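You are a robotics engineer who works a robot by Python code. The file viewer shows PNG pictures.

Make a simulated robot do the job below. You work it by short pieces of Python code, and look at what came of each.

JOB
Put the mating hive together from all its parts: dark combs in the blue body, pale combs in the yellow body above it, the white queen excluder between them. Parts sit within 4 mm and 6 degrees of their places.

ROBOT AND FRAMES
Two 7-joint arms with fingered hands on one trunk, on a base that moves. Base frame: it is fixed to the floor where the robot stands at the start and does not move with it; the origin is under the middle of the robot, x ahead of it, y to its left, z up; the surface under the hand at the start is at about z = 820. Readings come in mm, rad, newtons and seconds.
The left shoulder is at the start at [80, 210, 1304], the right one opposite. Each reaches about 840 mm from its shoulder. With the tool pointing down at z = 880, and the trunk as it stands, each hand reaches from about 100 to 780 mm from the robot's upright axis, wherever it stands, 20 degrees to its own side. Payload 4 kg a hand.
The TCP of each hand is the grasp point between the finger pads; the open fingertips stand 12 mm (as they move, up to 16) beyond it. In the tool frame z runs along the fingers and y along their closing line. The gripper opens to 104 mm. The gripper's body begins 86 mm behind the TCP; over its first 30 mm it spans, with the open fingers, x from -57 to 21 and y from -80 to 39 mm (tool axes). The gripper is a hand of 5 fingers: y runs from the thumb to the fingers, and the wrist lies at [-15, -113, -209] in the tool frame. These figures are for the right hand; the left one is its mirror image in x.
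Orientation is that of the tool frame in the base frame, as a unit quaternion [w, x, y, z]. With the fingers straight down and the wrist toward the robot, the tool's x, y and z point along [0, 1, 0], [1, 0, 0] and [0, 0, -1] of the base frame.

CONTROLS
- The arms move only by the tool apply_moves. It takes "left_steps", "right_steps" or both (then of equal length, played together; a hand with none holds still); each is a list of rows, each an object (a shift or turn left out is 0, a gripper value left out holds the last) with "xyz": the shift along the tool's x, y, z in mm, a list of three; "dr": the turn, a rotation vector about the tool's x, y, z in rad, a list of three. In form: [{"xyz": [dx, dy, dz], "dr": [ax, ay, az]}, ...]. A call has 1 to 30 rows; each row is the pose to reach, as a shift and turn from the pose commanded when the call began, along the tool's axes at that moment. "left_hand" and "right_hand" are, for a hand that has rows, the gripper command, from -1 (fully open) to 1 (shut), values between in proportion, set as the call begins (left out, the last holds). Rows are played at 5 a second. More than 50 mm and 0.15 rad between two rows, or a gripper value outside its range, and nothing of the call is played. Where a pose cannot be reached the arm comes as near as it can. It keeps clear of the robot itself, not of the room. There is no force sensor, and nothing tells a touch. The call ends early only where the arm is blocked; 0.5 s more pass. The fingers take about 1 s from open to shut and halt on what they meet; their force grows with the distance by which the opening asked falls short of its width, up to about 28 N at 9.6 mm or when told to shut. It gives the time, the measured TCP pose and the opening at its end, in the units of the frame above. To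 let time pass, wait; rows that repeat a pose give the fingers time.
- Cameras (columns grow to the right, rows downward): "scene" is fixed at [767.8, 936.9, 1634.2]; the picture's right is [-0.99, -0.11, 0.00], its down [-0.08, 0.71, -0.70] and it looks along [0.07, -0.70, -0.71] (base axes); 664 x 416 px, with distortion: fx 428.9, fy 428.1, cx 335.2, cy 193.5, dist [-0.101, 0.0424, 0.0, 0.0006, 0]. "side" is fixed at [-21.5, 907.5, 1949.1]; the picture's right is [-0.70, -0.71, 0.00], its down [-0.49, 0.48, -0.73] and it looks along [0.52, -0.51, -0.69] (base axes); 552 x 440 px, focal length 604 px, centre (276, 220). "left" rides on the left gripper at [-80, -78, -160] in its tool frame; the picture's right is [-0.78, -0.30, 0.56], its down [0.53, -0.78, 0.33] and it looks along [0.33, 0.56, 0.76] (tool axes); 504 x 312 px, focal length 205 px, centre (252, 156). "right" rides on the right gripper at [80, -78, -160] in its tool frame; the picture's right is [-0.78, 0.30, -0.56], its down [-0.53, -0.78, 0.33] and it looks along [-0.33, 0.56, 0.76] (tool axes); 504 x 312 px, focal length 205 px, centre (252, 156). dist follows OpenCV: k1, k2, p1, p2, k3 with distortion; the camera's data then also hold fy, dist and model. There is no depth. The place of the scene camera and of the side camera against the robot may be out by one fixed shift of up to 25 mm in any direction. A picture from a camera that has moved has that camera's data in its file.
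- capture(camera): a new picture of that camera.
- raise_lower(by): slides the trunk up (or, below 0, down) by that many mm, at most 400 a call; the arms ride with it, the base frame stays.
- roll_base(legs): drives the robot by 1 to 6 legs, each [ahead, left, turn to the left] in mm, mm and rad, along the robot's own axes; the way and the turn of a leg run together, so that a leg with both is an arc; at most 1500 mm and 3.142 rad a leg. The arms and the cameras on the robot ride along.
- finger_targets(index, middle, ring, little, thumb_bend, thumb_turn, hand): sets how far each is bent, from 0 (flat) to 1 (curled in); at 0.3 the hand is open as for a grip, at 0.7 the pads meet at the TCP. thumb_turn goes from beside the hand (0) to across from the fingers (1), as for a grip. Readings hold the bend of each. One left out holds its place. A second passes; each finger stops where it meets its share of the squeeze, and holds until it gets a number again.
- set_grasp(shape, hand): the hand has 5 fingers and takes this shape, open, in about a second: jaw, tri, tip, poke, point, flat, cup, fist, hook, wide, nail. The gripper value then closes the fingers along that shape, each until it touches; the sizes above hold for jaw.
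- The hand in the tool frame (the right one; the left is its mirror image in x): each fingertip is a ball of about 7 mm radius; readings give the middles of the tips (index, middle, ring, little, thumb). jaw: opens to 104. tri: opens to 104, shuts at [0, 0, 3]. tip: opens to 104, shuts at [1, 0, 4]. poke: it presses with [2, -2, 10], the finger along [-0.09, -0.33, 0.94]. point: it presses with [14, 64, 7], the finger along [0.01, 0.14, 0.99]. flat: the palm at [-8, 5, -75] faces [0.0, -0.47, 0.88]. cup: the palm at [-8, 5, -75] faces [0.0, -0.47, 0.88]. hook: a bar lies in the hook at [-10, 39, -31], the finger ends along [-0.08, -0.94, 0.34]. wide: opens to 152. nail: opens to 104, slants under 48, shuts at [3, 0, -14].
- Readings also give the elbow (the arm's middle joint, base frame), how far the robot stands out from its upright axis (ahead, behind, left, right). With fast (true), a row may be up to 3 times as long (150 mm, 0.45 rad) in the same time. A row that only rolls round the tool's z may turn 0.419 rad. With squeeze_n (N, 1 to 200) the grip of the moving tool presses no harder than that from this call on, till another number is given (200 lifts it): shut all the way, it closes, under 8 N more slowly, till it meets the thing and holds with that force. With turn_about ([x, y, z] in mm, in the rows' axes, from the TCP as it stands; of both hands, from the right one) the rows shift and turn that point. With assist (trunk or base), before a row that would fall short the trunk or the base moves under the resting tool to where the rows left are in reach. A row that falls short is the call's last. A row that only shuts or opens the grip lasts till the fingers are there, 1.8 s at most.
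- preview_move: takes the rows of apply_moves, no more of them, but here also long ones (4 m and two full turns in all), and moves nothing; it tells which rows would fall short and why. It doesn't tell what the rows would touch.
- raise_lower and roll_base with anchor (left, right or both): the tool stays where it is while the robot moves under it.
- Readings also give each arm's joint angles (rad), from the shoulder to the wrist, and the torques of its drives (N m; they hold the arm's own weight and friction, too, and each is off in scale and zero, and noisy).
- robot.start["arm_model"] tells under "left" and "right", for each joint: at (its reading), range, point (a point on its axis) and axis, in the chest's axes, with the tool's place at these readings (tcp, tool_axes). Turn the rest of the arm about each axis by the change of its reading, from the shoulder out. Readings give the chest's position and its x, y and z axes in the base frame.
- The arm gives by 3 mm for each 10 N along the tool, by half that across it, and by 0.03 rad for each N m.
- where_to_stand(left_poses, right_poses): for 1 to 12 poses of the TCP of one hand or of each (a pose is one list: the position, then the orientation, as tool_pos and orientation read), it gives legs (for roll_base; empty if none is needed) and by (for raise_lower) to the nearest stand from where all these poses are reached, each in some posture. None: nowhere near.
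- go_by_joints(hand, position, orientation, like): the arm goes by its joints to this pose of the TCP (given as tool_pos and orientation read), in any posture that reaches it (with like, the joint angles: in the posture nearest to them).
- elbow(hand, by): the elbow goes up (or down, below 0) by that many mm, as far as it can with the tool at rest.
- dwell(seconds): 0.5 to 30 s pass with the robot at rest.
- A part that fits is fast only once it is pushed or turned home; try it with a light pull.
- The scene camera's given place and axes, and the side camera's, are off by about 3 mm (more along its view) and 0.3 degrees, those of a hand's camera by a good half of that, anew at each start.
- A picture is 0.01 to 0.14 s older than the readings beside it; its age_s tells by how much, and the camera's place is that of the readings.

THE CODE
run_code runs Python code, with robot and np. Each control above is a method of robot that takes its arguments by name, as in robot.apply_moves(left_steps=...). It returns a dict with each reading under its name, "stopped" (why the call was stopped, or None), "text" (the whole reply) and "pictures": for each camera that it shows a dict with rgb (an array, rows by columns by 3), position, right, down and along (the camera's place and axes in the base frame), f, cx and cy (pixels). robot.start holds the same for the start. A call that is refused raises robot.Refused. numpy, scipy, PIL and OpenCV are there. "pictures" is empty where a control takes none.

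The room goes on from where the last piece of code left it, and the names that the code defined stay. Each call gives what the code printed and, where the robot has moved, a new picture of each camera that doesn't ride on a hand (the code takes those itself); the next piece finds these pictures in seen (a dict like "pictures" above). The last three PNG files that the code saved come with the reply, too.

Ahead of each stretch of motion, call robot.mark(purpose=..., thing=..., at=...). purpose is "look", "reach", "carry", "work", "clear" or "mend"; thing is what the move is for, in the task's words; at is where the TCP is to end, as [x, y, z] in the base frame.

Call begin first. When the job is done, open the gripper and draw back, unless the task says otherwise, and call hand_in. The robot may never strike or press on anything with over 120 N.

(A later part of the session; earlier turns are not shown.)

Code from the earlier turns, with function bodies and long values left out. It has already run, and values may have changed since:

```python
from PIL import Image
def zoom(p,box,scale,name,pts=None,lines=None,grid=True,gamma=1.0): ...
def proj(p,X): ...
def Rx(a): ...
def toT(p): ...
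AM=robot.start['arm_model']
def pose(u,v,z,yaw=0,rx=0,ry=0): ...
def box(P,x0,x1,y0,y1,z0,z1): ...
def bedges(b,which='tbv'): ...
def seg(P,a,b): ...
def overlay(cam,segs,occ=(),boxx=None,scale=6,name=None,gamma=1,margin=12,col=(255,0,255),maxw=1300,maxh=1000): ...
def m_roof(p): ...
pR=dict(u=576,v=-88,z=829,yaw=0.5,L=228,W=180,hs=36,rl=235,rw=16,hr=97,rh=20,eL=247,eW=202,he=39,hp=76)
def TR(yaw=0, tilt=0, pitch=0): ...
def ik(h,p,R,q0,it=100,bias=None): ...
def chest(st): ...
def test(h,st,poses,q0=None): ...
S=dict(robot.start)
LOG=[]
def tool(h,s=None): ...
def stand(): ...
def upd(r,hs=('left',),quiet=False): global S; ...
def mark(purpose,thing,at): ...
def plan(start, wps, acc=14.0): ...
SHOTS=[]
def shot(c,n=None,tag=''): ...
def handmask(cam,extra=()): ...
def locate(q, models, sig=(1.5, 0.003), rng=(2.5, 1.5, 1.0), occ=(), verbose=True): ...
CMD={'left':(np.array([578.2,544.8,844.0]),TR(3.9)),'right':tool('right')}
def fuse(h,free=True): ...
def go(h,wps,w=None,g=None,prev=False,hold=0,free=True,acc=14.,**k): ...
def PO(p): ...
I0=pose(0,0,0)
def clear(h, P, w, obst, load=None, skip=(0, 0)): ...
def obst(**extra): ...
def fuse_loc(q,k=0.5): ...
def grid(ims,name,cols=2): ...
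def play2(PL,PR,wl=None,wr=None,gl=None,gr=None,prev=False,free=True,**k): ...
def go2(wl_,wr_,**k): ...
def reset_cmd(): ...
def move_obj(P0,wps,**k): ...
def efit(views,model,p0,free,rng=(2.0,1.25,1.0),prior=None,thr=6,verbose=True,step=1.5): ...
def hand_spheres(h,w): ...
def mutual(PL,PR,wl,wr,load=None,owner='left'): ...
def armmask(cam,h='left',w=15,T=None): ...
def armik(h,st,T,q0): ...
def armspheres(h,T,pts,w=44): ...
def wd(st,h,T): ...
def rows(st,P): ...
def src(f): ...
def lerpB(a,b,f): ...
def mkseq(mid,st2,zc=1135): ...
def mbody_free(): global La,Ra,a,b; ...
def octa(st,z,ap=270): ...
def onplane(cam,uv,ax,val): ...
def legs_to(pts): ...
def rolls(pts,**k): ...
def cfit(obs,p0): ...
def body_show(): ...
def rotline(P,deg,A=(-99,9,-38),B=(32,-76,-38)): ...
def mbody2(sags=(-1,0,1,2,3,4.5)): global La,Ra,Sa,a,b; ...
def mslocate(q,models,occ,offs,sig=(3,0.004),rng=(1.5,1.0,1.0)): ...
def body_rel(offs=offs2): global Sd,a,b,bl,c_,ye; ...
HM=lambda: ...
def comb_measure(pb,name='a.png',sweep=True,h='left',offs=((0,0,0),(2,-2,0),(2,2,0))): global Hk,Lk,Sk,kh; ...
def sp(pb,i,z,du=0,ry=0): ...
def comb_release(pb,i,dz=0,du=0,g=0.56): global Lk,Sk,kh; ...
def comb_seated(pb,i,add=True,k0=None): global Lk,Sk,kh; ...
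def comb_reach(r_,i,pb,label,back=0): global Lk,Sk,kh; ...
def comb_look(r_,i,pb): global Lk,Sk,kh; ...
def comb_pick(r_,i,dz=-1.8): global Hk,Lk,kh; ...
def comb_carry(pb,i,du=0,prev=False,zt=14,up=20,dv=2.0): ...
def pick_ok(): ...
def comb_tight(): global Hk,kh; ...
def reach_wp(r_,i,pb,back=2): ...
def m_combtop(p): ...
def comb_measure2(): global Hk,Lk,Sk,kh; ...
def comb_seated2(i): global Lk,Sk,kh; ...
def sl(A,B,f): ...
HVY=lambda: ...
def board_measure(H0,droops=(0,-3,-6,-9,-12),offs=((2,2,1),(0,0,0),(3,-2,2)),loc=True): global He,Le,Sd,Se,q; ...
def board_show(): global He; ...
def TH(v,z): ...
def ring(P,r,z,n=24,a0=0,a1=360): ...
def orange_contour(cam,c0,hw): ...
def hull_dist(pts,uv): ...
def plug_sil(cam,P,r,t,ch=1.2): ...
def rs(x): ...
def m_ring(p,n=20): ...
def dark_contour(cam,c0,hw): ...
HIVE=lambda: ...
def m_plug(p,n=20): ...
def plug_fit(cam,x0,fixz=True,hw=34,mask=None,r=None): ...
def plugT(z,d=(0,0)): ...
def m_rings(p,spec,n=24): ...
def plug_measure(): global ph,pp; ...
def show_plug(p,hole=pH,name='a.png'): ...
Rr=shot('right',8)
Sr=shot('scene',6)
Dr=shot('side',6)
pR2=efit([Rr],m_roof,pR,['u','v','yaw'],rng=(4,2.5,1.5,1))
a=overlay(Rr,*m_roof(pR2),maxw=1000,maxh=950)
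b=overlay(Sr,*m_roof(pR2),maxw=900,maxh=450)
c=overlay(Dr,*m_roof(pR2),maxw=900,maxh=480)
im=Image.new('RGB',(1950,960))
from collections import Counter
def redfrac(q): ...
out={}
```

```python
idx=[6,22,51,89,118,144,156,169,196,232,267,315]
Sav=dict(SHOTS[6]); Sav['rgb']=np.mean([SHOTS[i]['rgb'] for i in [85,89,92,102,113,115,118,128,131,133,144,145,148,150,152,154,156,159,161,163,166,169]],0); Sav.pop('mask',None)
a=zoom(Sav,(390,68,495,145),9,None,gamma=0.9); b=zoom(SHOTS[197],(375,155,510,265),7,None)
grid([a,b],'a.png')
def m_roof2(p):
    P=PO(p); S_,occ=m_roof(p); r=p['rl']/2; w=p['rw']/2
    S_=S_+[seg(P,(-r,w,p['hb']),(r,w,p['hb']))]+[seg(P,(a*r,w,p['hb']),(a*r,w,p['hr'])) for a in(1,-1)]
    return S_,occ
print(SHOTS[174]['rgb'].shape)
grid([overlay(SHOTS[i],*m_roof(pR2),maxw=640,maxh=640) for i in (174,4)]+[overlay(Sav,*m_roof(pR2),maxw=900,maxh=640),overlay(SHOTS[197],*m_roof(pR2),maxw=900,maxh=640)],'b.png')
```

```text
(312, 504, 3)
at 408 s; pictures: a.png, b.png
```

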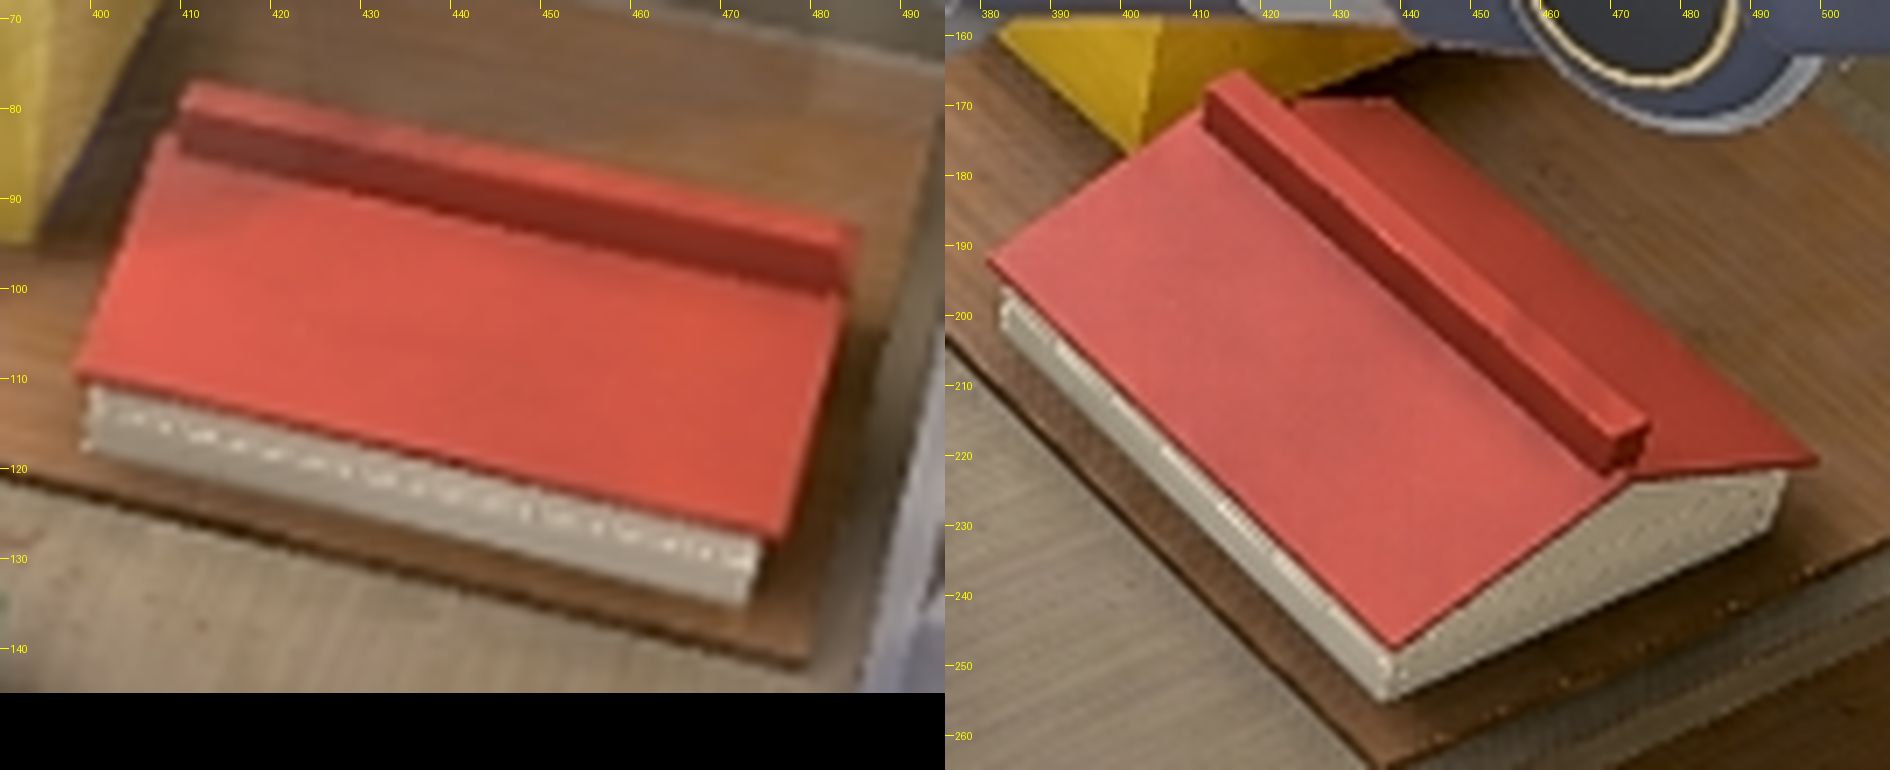

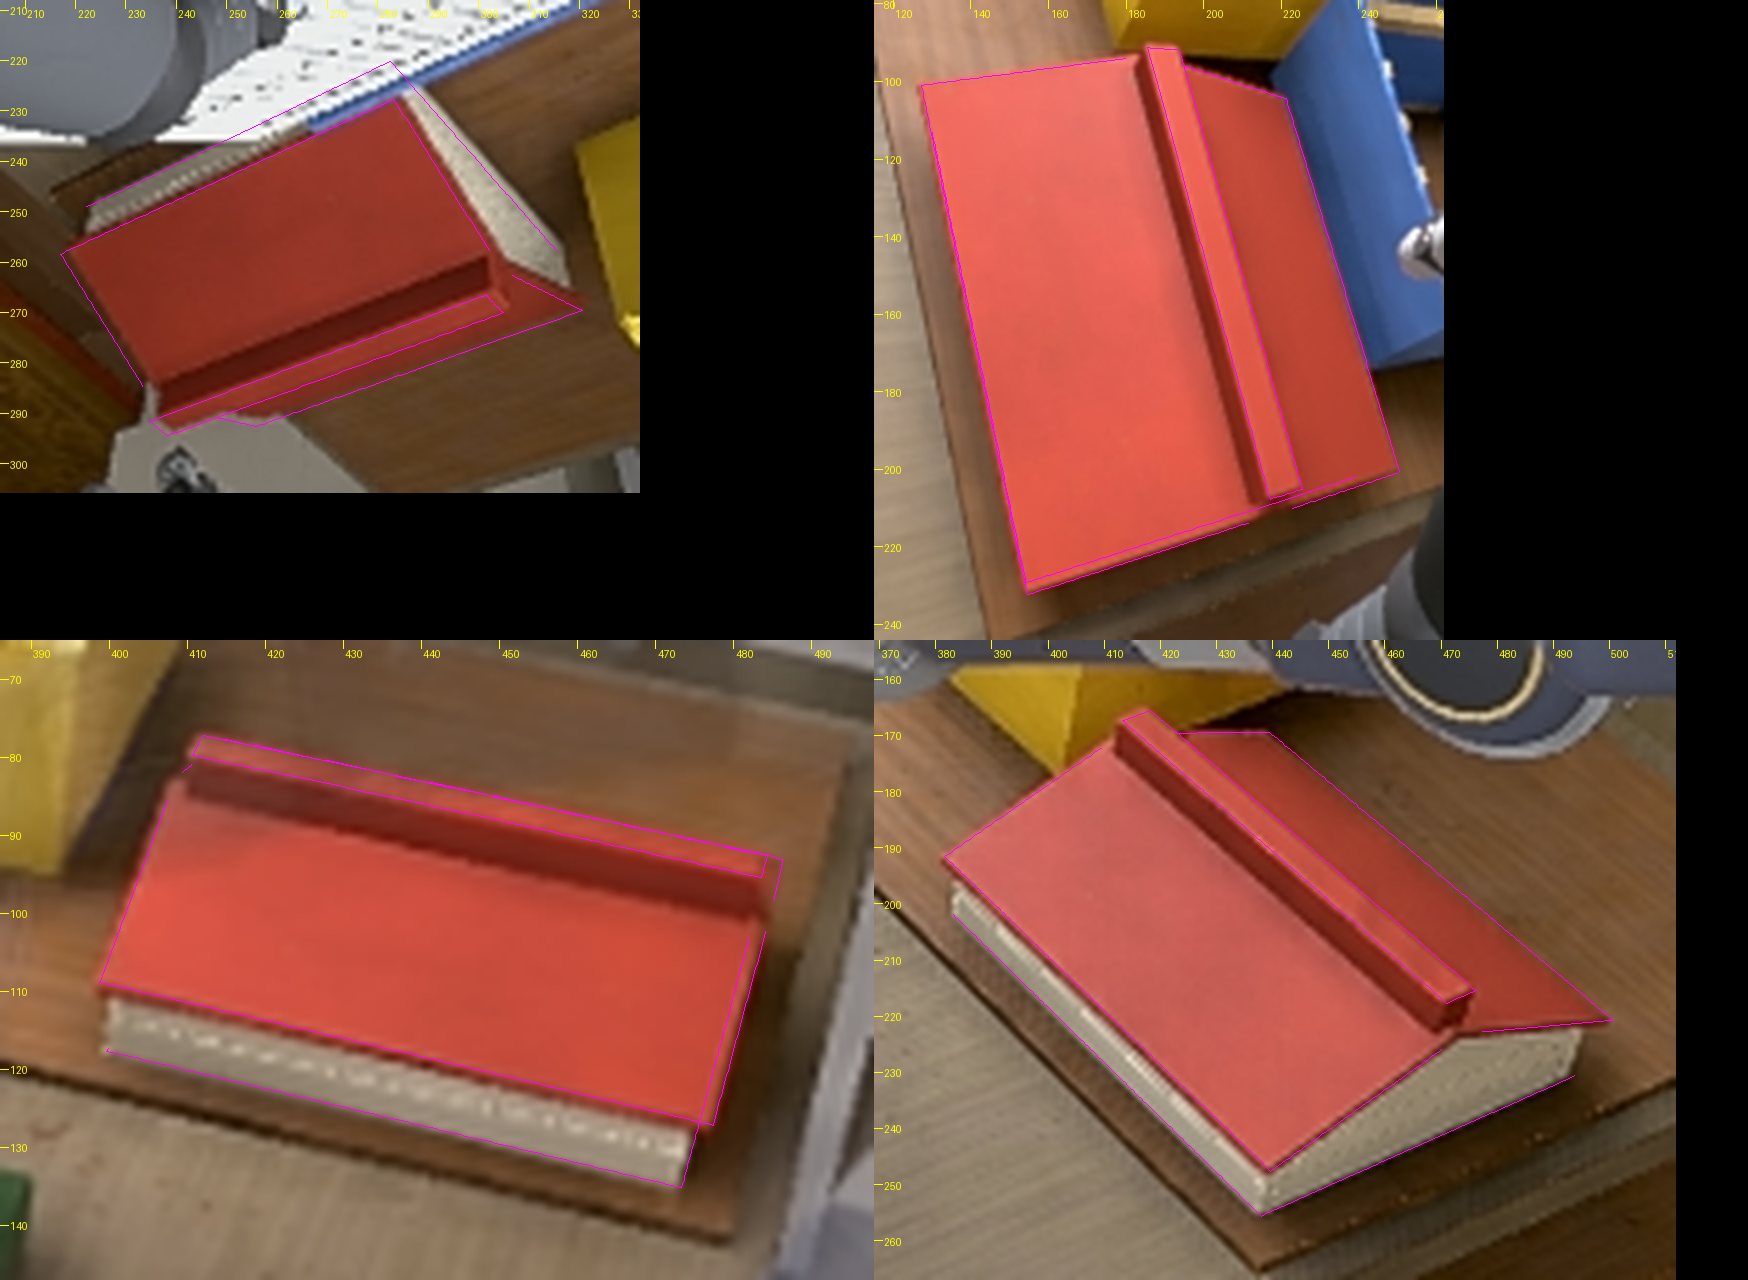

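```python
pR['hb']=71.5; D7=dict(SHOTS[197]); D7.pop('mask',None)
def m_roof2(p):
    P=PO(p); r=p['rl']/2; w=p['rw']/2
    sk=box(P,-p['L']/2,p['L']/2,-p['W']/2,p['W']/2,0,p['hs']-3); rd=box(P,-r,r,-w,w,p['hb'],p['hr'])
    l,e,h=p['eL']/2,p['eW']/2,p['he']; sl_=np.arctan2(p['hb']-h,e-w); ln=np.hypot(p['hb']-h,e-w)
    pl=[box((P[0]+P[1]@[0,s*e,h],P[1]@Rx(-s*sl_)),-l,l,*( (-ln,0) if s>0 else (0,ln)),-3,-0.3) for s in(1,-1)]
    S_=bedges(rd,'tvb')+[seg(P,(-l,s*e,h),(l,s*e,h)) for s in(1,-1)]+[seg(P,(a*l,b*e,h),(a*l,b*w,p['hb'])) for a in(1,-1) for b in (1,-1)]+bedges(sk,'b')+[seg(P,(a*p['L']/2,b*p['W']/2,0),(a*p['L']/2,b*p['W']/2,16)) for a in(1,-1) for b in(1,-1)]
    return S_,[sk,rd]+pl
pR3=efit([Sav,D7,SHOTS[4],Rr],m_roof2,pR,['u','v','yaw','hb','hr','he','rw','rl','eL','eW','L','W'],rng=(1.5,1.25,1))
grid([overlay(q,*m_roof2(pR3),maxw=900,maxh=640) for q in (Rr,SHOTS[4],Sav,D7)],'b.png')
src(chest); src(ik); print(AM['left']['range'] if 'range' in AM['left'] else AM['left'].keys())
```

```text
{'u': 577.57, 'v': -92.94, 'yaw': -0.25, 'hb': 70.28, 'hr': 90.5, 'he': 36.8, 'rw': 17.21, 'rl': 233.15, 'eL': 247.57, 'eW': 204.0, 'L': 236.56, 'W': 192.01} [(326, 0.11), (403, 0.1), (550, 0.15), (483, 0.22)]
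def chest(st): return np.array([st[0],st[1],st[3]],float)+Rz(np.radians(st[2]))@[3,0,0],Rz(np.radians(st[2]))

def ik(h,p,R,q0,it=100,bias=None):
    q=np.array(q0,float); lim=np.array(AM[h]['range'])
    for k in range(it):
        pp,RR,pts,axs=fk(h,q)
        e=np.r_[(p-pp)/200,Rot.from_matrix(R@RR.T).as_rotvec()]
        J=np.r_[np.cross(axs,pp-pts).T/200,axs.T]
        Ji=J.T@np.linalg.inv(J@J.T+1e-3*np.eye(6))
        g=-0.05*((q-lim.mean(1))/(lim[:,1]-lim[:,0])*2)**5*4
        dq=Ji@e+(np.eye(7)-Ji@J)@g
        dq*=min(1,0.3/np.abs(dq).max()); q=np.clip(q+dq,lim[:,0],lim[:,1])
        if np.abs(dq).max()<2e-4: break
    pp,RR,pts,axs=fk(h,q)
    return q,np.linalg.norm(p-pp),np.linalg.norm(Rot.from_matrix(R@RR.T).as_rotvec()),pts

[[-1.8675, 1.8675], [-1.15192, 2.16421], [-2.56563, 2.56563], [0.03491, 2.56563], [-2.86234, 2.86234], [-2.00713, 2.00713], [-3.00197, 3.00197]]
at 408 s; pictures: b.png
```

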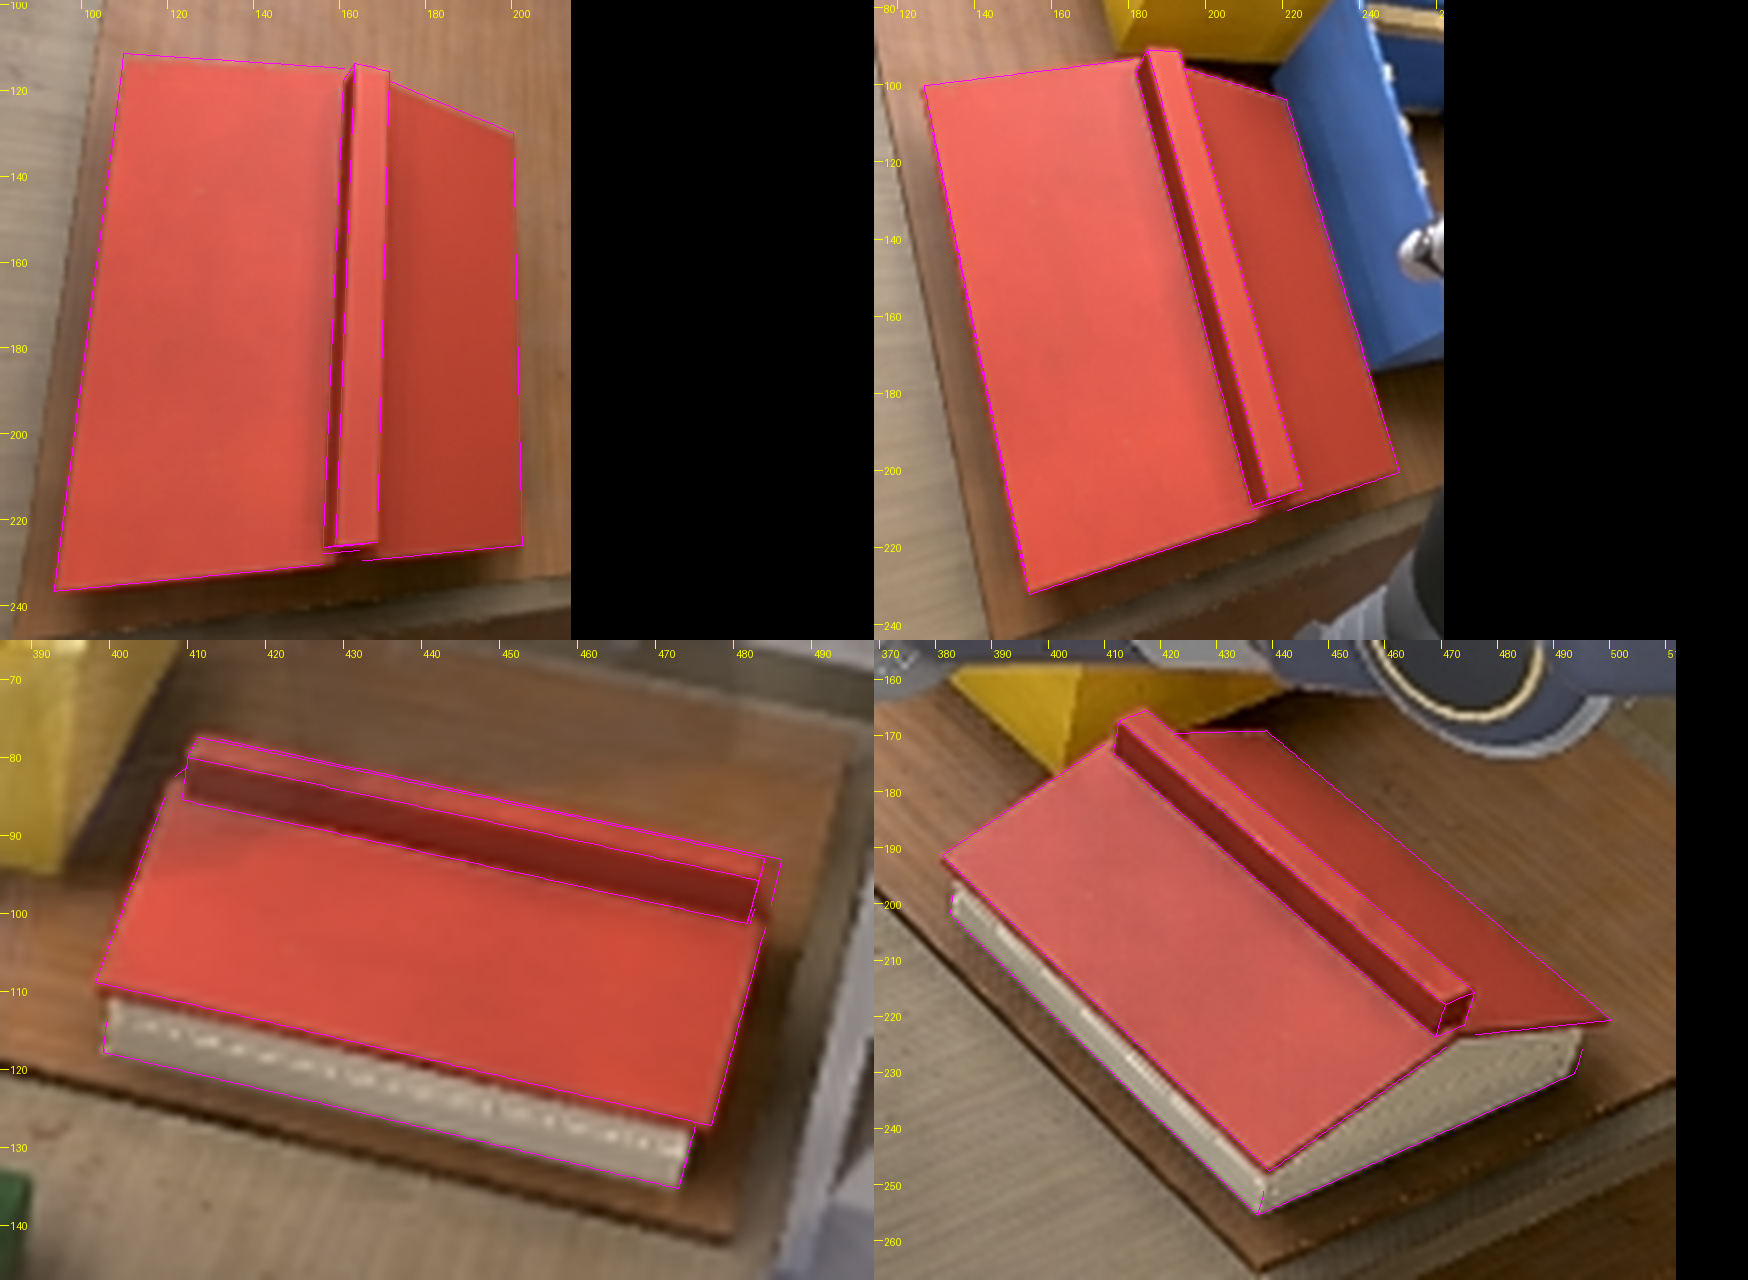

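```python
print(len(LOG), type(LOG[0]))
last=None
for i,q in enumerate(SHOTS):
    if q['cam'] in('left','right'):
        h=q['cam']; s=q['S']; k=(h,s[h+'_shape'],round(s[h+'_width']/2))
        if k!=last and s[h+'_width']<26: print(i,h,round(s['time_s']),s[h+'_shape'],s[h+'_width'],np.round(toT(s[h+'_tool_pos'])).tolist(),np.round(s[h+'_fingertips']).astype(int).tolist())
        last=k
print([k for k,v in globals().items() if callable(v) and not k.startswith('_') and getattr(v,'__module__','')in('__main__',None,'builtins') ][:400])
```

```text
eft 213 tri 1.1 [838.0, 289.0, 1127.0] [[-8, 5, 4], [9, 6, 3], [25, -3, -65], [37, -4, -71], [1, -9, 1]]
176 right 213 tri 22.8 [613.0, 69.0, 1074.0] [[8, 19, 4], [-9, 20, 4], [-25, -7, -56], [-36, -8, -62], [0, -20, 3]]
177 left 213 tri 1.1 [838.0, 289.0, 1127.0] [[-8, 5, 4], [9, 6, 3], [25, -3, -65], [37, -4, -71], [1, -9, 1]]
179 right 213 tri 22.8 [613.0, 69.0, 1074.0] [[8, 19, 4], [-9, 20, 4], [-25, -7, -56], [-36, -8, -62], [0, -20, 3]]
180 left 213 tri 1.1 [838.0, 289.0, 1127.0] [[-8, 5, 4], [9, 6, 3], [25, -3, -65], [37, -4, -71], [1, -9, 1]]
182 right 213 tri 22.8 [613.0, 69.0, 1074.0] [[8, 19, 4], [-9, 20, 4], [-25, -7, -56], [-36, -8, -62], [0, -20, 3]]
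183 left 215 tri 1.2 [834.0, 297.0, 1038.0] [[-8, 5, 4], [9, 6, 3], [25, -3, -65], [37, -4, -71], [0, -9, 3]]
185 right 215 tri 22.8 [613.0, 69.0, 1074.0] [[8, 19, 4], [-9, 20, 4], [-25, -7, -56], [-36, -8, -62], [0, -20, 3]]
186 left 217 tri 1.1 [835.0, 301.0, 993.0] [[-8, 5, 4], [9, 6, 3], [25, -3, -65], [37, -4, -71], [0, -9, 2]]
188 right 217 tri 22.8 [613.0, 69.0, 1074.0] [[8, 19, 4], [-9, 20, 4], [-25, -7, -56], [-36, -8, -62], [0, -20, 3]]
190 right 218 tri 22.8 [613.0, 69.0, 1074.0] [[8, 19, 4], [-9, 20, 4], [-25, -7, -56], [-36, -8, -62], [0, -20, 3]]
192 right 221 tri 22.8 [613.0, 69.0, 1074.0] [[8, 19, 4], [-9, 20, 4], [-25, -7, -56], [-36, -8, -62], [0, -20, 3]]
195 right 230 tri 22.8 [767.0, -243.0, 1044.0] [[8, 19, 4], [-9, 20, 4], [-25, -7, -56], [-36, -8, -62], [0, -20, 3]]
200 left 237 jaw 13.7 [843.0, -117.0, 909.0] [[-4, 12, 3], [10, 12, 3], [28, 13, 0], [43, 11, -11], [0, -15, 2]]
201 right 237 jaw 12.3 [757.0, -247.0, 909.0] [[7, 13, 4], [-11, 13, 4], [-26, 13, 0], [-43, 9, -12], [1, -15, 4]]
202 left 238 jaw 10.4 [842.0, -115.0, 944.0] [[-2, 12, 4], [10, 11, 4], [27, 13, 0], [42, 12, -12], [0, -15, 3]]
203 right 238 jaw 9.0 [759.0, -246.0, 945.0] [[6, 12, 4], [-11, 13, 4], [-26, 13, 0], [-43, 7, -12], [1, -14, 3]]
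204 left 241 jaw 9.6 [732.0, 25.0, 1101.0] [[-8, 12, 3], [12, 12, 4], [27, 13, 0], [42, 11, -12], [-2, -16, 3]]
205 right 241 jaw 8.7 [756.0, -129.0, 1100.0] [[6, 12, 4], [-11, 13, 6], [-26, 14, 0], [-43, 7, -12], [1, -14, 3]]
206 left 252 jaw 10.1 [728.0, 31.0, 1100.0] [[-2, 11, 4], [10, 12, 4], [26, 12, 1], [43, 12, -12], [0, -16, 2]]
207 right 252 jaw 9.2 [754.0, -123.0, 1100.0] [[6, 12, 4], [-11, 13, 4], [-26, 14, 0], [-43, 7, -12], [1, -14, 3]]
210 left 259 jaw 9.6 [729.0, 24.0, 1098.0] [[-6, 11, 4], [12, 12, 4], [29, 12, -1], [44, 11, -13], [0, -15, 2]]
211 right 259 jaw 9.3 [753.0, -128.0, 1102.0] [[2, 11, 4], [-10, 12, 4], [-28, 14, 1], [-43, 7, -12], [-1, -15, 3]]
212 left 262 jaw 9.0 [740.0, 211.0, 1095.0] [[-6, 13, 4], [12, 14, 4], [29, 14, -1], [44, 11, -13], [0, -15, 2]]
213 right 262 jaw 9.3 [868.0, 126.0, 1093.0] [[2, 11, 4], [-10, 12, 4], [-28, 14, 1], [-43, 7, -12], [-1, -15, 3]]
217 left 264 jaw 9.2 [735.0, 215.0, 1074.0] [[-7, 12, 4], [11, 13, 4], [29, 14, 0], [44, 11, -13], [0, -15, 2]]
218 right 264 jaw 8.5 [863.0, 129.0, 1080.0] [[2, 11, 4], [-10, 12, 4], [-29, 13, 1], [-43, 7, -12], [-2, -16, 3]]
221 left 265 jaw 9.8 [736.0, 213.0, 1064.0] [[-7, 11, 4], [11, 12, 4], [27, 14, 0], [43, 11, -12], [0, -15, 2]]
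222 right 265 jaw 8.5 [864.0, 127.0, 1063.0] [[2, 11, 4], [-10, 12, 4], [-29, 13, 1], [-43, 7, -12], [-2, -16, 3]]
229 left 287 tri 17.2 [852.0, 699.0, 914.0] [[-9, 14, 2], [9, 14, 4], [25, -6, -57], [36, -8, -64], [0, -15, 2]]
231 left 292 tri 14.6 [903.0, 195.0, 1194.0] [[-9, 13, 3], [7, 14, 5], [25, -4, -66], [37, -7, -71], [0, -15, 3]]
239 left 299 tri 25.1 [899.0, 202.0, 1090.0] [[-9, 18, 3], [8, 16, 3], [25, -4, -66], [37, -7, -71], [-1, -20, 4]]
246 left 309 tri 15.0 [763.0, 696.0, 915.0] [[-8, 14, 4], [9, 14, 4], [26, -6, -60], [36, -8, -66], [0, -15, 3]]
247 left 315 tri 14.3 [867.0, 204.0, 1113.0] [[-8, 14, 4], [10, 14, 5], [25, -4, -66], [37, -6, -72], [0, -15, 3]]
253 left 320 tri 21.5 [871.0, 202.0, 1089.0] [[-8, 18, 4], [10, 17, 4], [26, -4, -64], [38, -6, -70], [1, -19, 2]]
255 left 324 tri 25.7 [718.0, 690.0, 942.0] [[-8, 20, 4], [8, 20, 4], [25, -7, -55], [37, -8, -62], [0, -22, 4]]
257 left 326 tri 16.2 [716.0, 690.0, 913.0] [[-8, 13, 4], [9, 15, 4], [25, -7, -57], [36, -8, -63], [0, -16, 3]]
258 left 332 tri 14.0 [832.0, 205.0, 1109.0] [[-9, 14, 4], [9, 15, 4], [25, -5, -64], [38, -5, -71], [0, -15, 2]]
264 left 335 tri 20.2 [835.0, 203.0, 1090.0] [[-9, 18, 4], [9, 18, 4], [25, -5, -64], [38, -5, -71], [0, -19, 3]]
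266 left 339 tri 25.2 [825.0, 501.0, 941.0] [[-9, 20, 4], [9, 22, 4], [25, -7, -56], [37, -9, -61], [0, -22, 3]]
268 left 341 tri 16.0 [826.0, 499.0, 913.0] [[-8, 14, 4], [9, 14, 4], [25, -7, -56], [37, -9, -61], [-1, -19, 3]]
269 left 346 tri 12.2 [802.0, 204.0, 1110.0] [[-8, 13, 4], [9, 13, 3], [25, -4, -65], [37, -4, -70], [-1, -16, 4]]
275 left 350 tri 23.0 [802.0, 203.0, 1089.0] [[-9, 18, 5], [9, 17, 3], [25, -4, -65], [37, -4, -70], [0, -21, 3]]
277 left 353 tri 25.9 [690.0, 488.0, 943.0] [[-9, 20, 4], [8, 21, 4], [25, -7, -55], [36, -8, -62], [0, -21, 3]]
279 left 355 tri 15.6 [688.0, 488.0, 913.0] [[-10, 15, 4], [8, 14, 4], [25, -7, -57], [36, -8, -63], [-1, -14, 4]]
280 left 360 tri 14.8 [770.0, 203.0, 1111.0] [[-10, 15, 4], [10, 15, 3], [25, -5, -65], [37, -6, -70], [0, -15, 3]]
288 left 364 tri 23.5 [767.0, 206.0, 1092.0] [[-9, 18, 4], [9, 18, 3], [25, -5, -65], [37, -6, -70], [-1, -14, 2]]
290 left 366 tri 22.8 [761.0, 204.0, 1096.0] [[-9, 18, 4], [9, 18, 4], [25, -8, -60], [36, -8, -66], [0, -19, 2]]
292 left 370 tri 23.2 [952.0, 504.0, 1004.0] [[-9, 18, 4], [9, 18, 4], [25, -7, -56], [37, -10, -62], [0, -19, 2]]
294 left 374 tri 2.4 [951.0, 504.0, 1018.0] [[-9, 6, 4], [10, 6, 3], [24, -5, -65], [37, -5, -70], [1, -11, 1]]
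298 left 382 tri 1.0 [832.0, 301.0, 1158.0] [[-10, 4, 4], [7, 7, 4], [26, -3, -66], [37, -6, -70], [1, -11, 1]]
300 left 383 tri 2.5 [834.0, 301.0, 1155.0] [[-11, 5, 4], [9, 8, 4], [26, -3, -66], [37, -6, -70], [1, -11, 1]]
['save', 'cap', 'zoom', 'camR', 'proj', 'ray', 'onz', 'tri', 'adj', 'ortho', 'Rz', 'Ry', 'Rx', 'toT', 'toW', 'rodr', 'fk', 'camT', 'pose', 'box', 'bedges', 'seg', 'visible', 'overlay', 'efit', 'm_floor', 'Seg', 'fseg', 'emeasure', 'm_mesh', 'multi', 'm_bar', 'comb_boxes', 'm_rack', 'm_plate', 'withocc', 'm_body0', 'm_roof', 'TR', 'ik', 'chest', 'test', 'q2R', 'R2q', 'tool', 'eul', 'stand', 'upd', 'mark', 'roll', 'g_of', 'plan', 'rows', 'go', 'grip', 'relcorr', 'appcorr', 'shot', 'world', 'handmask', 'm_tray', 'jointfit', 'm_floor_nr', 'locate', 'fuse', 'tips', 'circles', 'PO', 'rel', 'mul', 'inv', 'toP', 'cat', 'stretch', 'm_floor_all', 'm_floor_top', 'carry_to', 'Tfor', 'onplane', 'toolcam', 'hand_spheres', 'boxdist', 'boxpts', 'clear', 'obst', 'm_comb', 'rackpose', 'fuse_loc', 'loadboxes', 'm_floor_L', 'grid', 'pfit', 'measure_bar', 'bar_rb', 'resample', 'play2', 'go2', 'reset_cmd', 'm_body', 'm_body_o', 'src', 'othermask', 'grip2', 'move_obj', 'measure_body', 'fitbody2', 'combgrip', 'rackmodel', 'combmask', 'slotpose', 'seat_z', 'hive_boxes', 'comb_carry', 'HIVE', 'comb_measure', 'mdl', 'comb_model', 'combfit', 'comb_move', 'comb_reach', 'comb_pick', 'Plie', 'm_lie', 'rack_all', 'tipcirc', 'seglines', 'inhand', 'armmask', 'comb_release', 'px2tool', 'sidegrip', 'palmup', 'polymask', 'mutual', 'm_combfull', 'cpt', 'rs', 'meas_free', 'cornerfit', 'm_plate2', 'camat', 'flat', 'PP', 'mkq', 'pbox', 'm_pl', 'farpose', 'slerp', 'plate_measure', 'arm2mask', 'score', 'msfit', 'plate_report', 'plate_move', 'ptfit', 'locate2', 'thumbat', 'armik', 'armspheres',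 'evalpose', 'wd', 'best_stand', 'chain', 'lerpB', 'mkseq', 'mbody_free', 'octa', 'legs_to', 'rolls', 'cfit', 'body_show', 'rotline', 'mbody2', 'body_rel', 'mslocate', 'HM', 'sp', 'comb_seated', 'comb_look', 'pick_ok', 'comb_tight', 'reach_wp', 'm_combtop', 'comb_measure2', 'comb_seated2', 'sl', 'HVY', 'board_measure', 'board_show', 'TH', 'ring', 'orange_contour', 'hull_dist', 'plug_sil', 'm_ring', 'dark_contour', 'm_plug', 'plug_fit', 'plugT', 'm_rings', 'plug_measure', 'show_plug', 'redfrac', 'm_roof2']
at 408 s; pictures: none, as the robot has not moved
```

```python
pR.update(pR3); pR['hp']=pR['hb']; pR['rh']=pR['hr']-pR['hb']
st=stand(); ql=np.array(S['left_joint angles']); print(ql,S['right_joint angles'],S['right_elbow'])
for dz in(0,-50,-80,-110):
    s2=(st[0],st[1],st[2],st[3]+dz); print('dz',dz)
    test('left',s2,dict(up=((800,150,1200),TR(-50)),above=((577,-93,1000),TR(-90)),pick=((577,-93,910),TR(-90)),lift=((600,-90,1190),TR(-90)),over=((836,201,1200),TR(-90)),place=((836,201,1163),TR(-90))),ql)
go('left',[((830,195,1170),TR(-15),100,30),((620,-60,1120),TR(-85),200,40),((577,-93,910),TR(-90),100,0)],prev=True);
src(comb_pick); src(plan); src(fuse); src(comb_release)
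```

```text
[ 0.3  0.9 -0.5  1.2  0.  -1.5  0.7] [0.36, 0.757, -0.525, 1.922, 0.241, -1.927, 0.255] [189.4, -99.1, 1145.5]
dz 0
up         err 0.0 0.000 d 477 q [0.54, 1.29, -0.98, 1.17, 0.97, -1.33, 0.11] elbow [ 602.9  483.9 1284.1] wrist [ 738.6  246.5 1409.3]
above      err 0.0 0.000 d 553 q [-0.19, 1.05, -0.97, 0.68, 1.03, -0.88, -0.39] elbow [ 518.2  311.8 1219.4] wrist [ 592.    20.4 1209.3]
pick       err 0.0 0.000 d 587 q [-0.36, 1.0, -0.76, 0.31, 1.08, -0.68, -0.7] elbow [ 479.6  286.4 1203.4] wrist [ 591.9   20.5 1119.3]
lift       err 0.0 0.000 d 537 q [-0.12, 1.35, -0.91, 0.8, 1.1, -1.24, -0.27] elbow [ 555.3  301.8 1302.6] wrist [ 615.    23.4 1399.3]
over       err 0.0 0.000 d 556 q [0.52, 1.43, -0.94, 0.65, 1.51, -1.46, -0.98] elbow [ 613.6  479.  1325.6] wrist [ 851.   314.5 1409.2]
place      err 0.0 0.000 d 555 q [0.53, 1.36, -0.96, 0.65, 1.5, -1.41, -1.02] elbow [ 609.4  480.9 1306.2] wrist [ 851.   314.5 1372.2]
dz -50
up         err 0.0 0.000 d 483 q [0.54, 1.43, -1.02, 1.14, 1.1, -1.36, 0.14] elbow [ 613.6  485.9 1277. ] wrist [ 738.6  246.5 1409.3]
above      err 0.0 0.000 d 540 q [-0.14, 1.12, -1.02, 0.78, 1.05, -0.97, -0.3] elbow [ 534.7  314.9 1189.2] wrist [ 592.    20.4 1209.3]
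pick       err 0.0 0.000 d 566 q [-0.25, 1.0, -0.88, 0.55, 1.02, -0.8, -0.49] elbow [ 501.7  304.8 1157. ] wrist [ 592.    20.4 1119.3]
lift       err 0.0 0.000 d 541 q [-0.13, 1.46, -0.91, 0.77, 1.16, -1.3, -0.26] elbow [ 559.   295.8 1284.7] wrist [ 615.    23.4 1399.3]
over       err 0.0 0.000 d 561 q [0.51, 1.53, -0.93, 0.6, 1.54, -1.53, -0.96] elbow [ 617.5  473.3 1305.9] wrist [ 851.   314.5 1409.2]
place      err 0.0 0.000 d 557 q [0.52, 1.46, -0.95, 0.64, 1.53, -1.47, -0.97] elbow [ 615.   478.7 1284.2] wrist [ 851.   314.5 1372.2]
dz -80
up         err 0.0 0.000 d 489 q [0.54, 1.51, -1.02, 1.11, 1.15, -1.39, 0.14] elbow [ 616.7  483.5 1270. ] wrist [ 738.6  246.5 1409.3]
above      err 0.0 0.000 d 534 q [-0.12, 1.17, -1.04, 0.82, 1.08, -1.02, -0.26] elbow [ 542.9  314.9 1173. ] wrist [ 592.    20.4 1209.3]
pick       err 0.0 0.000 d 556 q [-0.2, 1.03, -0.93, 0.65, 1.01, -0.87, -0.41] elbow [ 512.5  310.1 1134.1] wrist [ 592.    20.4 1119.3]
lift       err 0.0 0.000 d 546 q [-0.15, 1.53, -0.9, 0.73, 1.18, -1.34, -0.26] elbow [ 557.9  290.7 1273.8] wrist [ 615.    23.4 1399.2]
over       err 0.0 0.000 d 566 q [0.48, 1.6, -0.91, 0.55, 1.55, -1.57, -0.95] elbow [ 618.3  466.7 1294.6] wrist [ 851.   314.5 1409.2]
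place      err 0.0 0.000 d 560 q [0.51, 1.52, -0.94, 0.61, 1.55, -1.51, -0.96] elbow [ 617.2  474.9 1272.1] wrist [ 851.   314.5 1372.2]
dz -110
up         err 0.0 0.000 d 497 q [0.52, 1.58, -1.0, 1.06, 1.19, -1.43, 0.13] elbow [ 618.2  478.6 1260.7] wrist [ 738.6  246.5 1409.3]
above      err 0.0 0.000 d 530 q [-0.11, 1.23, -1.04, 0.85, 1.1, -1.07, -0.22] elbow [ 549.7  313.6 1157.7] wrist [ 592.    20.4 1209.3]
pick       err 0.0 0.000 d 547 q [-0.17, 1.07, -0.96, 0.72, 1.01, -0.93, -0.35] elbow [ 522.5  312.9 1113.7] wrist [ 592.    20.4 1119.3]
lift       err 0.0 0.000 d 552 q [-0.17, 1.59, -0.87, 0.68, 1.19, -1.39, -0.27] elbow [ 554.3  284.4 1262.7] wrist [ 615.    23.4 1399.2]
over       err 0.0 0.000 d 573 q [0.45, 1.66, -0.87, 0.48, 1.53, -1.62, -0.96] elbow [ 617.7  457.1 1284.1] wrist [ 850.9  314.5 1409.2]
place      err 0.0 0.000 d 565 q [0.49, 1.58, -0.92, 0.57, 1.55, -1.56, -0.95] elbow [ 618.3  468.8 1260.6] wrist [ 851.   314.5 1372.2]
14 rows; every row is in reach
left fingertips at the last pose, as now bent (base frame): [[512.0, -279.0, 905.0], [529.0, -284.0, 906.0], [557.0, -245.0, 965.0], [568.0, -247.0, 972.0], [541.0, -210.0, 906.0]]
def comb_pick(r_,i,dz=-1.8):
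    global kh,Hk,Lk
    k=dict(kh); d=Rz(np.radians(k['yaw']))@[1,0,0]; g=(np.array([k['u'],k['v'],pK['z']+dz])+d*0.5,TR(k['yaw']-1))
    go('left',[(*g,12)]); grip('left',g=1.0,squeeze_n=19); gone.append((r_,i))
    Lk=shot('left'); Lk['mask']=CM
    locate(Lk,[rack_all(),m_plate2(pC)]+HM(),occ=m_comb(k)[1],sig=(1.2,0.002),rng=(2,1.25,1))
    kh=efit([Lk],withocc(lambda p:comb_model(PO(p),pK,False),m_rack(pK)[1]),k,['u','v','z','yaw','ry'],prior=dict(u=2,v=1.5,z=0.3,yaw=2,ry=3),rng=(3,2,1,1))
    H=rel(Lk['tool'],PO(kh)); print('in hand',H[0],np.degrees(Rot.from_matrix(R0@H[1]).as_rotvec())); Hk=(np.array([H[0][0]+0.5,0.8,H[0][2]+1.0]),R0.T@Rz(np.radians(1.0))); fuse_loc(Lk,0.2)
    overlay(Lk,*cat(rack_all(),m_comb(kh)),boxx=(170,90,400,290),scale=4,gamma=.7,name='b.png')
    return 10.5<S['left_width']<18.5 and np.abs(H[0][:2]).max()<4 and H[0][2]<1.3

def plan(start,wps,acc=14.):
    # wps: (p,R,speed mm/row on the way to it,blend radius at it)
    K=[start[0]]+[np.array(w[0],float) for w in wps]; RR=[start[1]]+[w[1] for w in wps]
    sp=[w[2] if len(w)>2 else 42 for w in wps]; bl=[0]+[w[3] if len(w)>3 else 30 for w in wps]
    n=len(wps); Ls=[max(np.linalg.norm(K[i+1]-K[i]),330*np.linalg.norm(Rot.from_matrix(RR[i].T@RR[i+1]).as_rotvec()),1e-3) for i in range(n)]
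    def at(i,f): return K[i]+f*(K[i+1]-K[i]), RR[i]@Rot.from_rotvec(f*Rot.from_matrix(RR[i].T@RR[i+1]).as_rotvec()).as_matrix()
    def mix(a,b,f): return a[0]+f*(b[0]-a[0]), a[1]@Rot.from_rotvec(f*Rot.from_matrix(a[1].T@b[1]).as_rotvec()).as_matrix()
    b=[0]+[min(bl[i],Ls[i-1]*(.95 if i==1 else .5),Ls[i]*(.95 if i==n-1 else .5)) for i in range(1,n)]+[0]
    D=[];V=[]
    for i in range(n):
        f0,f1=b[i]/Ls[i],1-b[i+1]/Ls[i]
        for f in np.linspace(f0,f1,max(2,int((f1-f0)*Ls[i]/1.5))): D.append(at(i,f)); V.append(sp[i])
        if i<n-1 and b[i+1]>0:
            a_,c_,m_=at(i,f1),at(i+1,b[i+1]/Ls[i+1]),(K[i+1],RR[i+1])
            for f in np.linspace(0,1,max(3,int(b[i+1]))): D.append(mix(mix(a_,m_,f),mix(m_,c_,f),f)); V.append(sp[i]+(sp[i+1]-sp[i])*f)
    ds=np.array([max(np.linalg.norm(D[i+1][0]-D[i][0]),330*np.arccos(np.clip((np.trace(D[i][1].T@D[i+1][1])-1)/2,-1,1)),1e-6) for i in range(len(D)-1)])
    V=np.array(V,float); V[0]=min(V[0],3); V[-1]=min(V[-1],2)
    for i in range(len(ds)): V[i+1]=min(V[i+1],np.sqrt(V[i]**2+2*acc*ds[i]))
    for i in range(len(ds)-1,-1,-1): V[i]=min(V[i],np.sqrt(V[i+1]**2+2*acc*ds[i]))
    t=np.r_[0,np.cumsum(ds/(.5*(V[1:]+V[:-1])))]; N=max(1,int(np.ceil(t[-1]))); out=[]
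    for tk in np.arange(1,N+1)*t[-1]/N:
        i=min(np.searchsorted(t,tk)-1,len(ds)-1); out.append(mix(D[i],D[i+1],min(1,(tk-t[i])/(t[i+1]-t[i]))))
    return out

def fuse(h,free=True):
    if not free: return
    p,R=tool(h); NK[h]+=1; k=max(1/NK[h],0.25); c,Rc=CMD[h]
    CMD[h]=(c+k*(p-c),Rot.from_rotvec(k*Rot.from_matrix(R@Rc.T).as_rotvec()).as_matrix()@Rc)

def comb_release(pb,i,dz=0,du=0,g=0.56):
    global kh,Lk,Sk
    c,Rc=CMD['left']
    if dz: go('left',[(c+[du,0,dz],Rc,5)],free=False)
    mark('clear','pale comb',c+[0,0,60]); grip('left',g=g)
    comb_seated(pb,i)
at 408 s; pictures: scene, side
```

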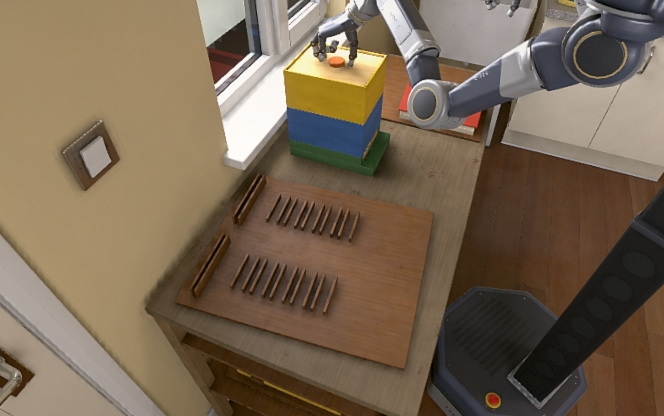

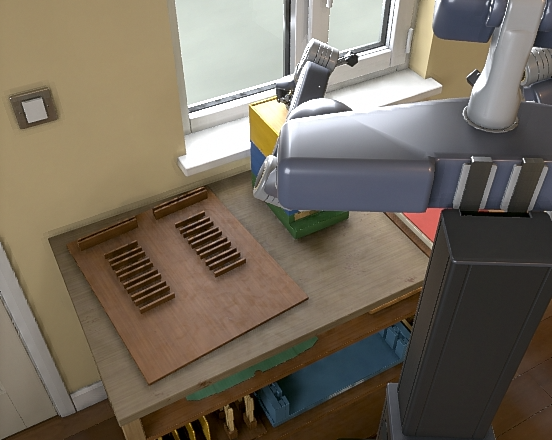

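```python
cl=CMD['left']; cr=CMD['right']
PL=plan(cl,[(cl[0]+[0,0,55],TR(-5),25,35),((650,0,1150),TR(-65),42,90),((575,-91,1020),TR(-90),40,0)])
PRr=plan(cr,[((335,-190,1100),TR(-35),42,0)])
print(len(PL),len(PRr))
PR=PRr+[PRr[-1]]*(len(PL)-len(PRr))
OB=obst(**HIVE(),plug=[box(I0,815,857,180,222,1093,1105)],rack=[])
clear('left',PL,48,OB,skip=(2,0)); clear('right',PR,43,OB); mutual(PL,PR,48,43)
play2(PL,PR,prev=True);
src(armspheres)
```

```text
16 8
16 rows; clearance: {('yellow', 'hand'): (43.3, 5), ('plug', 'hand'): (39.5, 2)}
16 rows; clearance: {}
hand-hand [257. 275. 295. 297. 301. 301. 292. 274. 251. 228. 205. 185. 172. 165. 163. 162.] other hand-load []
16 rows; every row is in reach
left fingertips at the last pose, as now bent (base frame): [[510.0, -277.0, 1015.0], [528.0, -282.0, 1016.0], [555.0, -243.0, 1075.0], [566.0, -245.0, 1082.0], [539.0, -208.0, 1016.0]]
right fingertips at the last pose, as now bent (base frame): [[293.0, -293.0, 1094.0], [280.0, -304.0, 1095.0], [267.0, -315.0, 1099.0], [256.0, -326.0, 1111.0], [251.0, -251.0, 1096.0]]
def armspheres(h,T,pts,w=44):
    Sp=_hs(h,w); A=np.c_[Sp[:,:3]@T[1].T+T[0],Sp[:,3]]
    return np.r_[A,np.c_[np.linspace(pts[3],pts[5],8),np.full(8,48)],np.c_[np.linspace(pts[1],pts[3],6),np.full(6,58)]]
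at 408 s; pictures: scene, side
```

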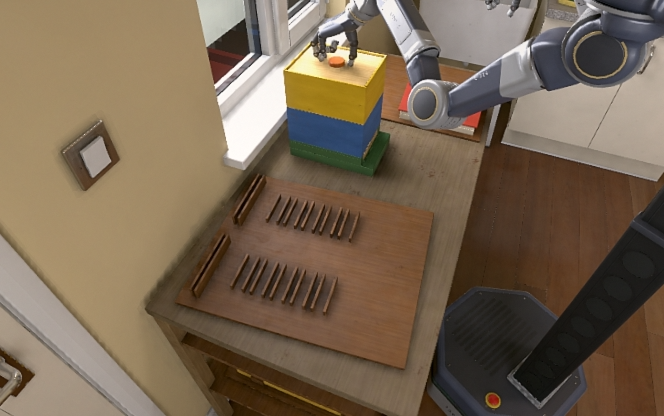

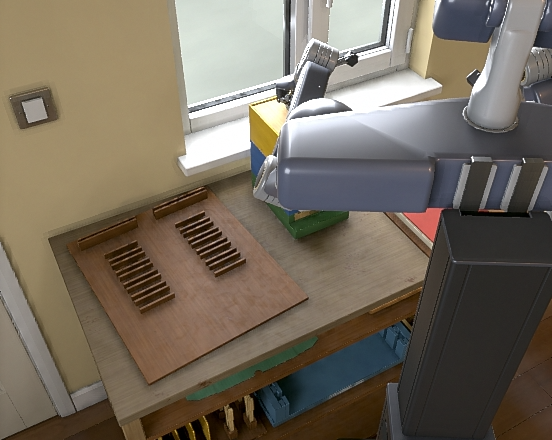

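```python
mark('reach','red roof',(577.5,-93,910))
r=play2(PL,PR)
r=robot.raise_lower(by=-65); upd(r,('left','right')); reset_cmd()
Lr=shot('left',10); Sr=shot('scene',8); Dr=shot('side',6)
Lr['mask']=handmask('left')
a=overlay(Lr,*m_roof2(pR),boxx=(0,0,504,312),scale=3,name='a.png')
P=pose(836.0,200.9,1104.6)
zoom(Sr,(275,30,400,125),10,'b.png',lines=[list(proj(Sr,ring(P,20.8,-0.5,48))),list(proj(Sr,ring(P,19.8,-11,48)))])
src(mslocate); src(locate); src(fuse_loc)
```

```text
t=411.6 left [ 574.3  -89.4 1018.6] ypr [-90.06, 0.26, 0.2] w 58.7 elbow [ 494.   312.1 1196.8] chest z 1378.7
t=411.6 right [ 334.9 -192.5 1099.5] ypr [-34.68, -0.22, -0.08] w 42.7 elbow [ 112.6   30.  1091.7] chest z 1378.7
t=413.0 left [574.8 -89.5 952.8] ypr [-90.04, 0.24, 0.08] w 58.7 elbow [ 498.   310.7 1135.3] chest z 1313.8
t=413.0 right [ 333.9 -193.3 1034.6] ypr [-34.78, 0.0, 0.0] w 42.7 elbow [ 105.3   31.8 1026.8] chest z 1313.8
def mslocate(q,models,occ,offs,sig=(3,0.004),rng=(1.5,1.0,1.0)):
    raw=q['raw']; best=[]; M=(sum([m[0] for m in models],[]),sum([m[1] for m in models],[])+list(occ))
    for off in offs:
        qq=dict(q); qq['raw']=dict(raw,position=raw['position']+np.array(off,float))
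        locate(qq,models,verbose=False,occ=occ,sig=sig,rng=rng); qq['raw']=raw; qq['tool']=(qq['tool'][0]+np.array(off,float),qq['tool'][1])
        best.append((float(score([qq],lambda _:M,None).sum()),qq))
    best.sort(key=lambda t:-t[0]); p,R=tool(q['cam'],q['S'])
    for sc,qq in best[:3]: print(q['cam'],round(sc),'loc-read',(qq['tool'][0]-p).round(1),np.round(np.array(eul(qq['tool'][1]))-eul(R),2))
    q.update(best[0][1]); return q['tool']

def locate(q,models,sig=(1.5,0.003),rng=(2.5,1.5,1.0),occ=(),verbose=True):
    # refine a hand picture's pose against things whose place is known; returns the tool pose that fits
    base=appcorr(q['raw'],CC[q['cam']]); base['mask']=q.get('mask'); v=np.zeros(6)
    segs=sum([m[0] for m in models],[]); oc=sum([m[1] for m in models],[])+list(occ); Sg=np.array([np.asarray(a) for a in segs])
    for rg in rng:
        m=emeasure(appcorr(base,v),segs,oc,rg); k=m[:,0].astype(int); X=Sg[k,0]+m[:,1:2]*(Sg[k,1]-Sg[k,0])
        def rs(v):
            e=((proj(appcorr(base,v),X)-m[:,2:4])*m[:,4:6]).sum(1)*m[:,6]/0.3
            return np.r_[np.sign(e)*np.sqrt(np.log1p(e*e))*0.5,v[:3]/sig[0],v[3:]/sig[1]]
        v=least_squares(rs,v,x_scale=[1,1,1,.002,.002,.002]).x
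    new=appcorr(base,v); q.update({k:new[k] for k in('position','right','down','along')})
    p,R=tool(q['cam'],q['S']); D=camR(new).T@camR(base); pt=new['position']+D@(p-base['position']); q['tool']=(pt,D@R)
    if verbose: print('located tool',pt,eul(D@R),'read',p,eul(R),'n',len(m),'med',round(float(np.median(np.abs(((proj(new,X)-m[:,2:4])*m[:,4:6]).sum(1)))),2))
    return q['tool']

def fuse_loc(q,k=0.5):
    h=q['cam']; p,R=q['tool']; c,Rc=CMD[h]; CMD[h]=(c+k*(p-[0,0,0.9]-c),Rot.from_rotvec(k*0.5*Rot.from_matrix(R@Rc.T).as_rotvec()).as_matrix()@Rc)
at 413 s; pictures: scene, side, a.png, b.png
```

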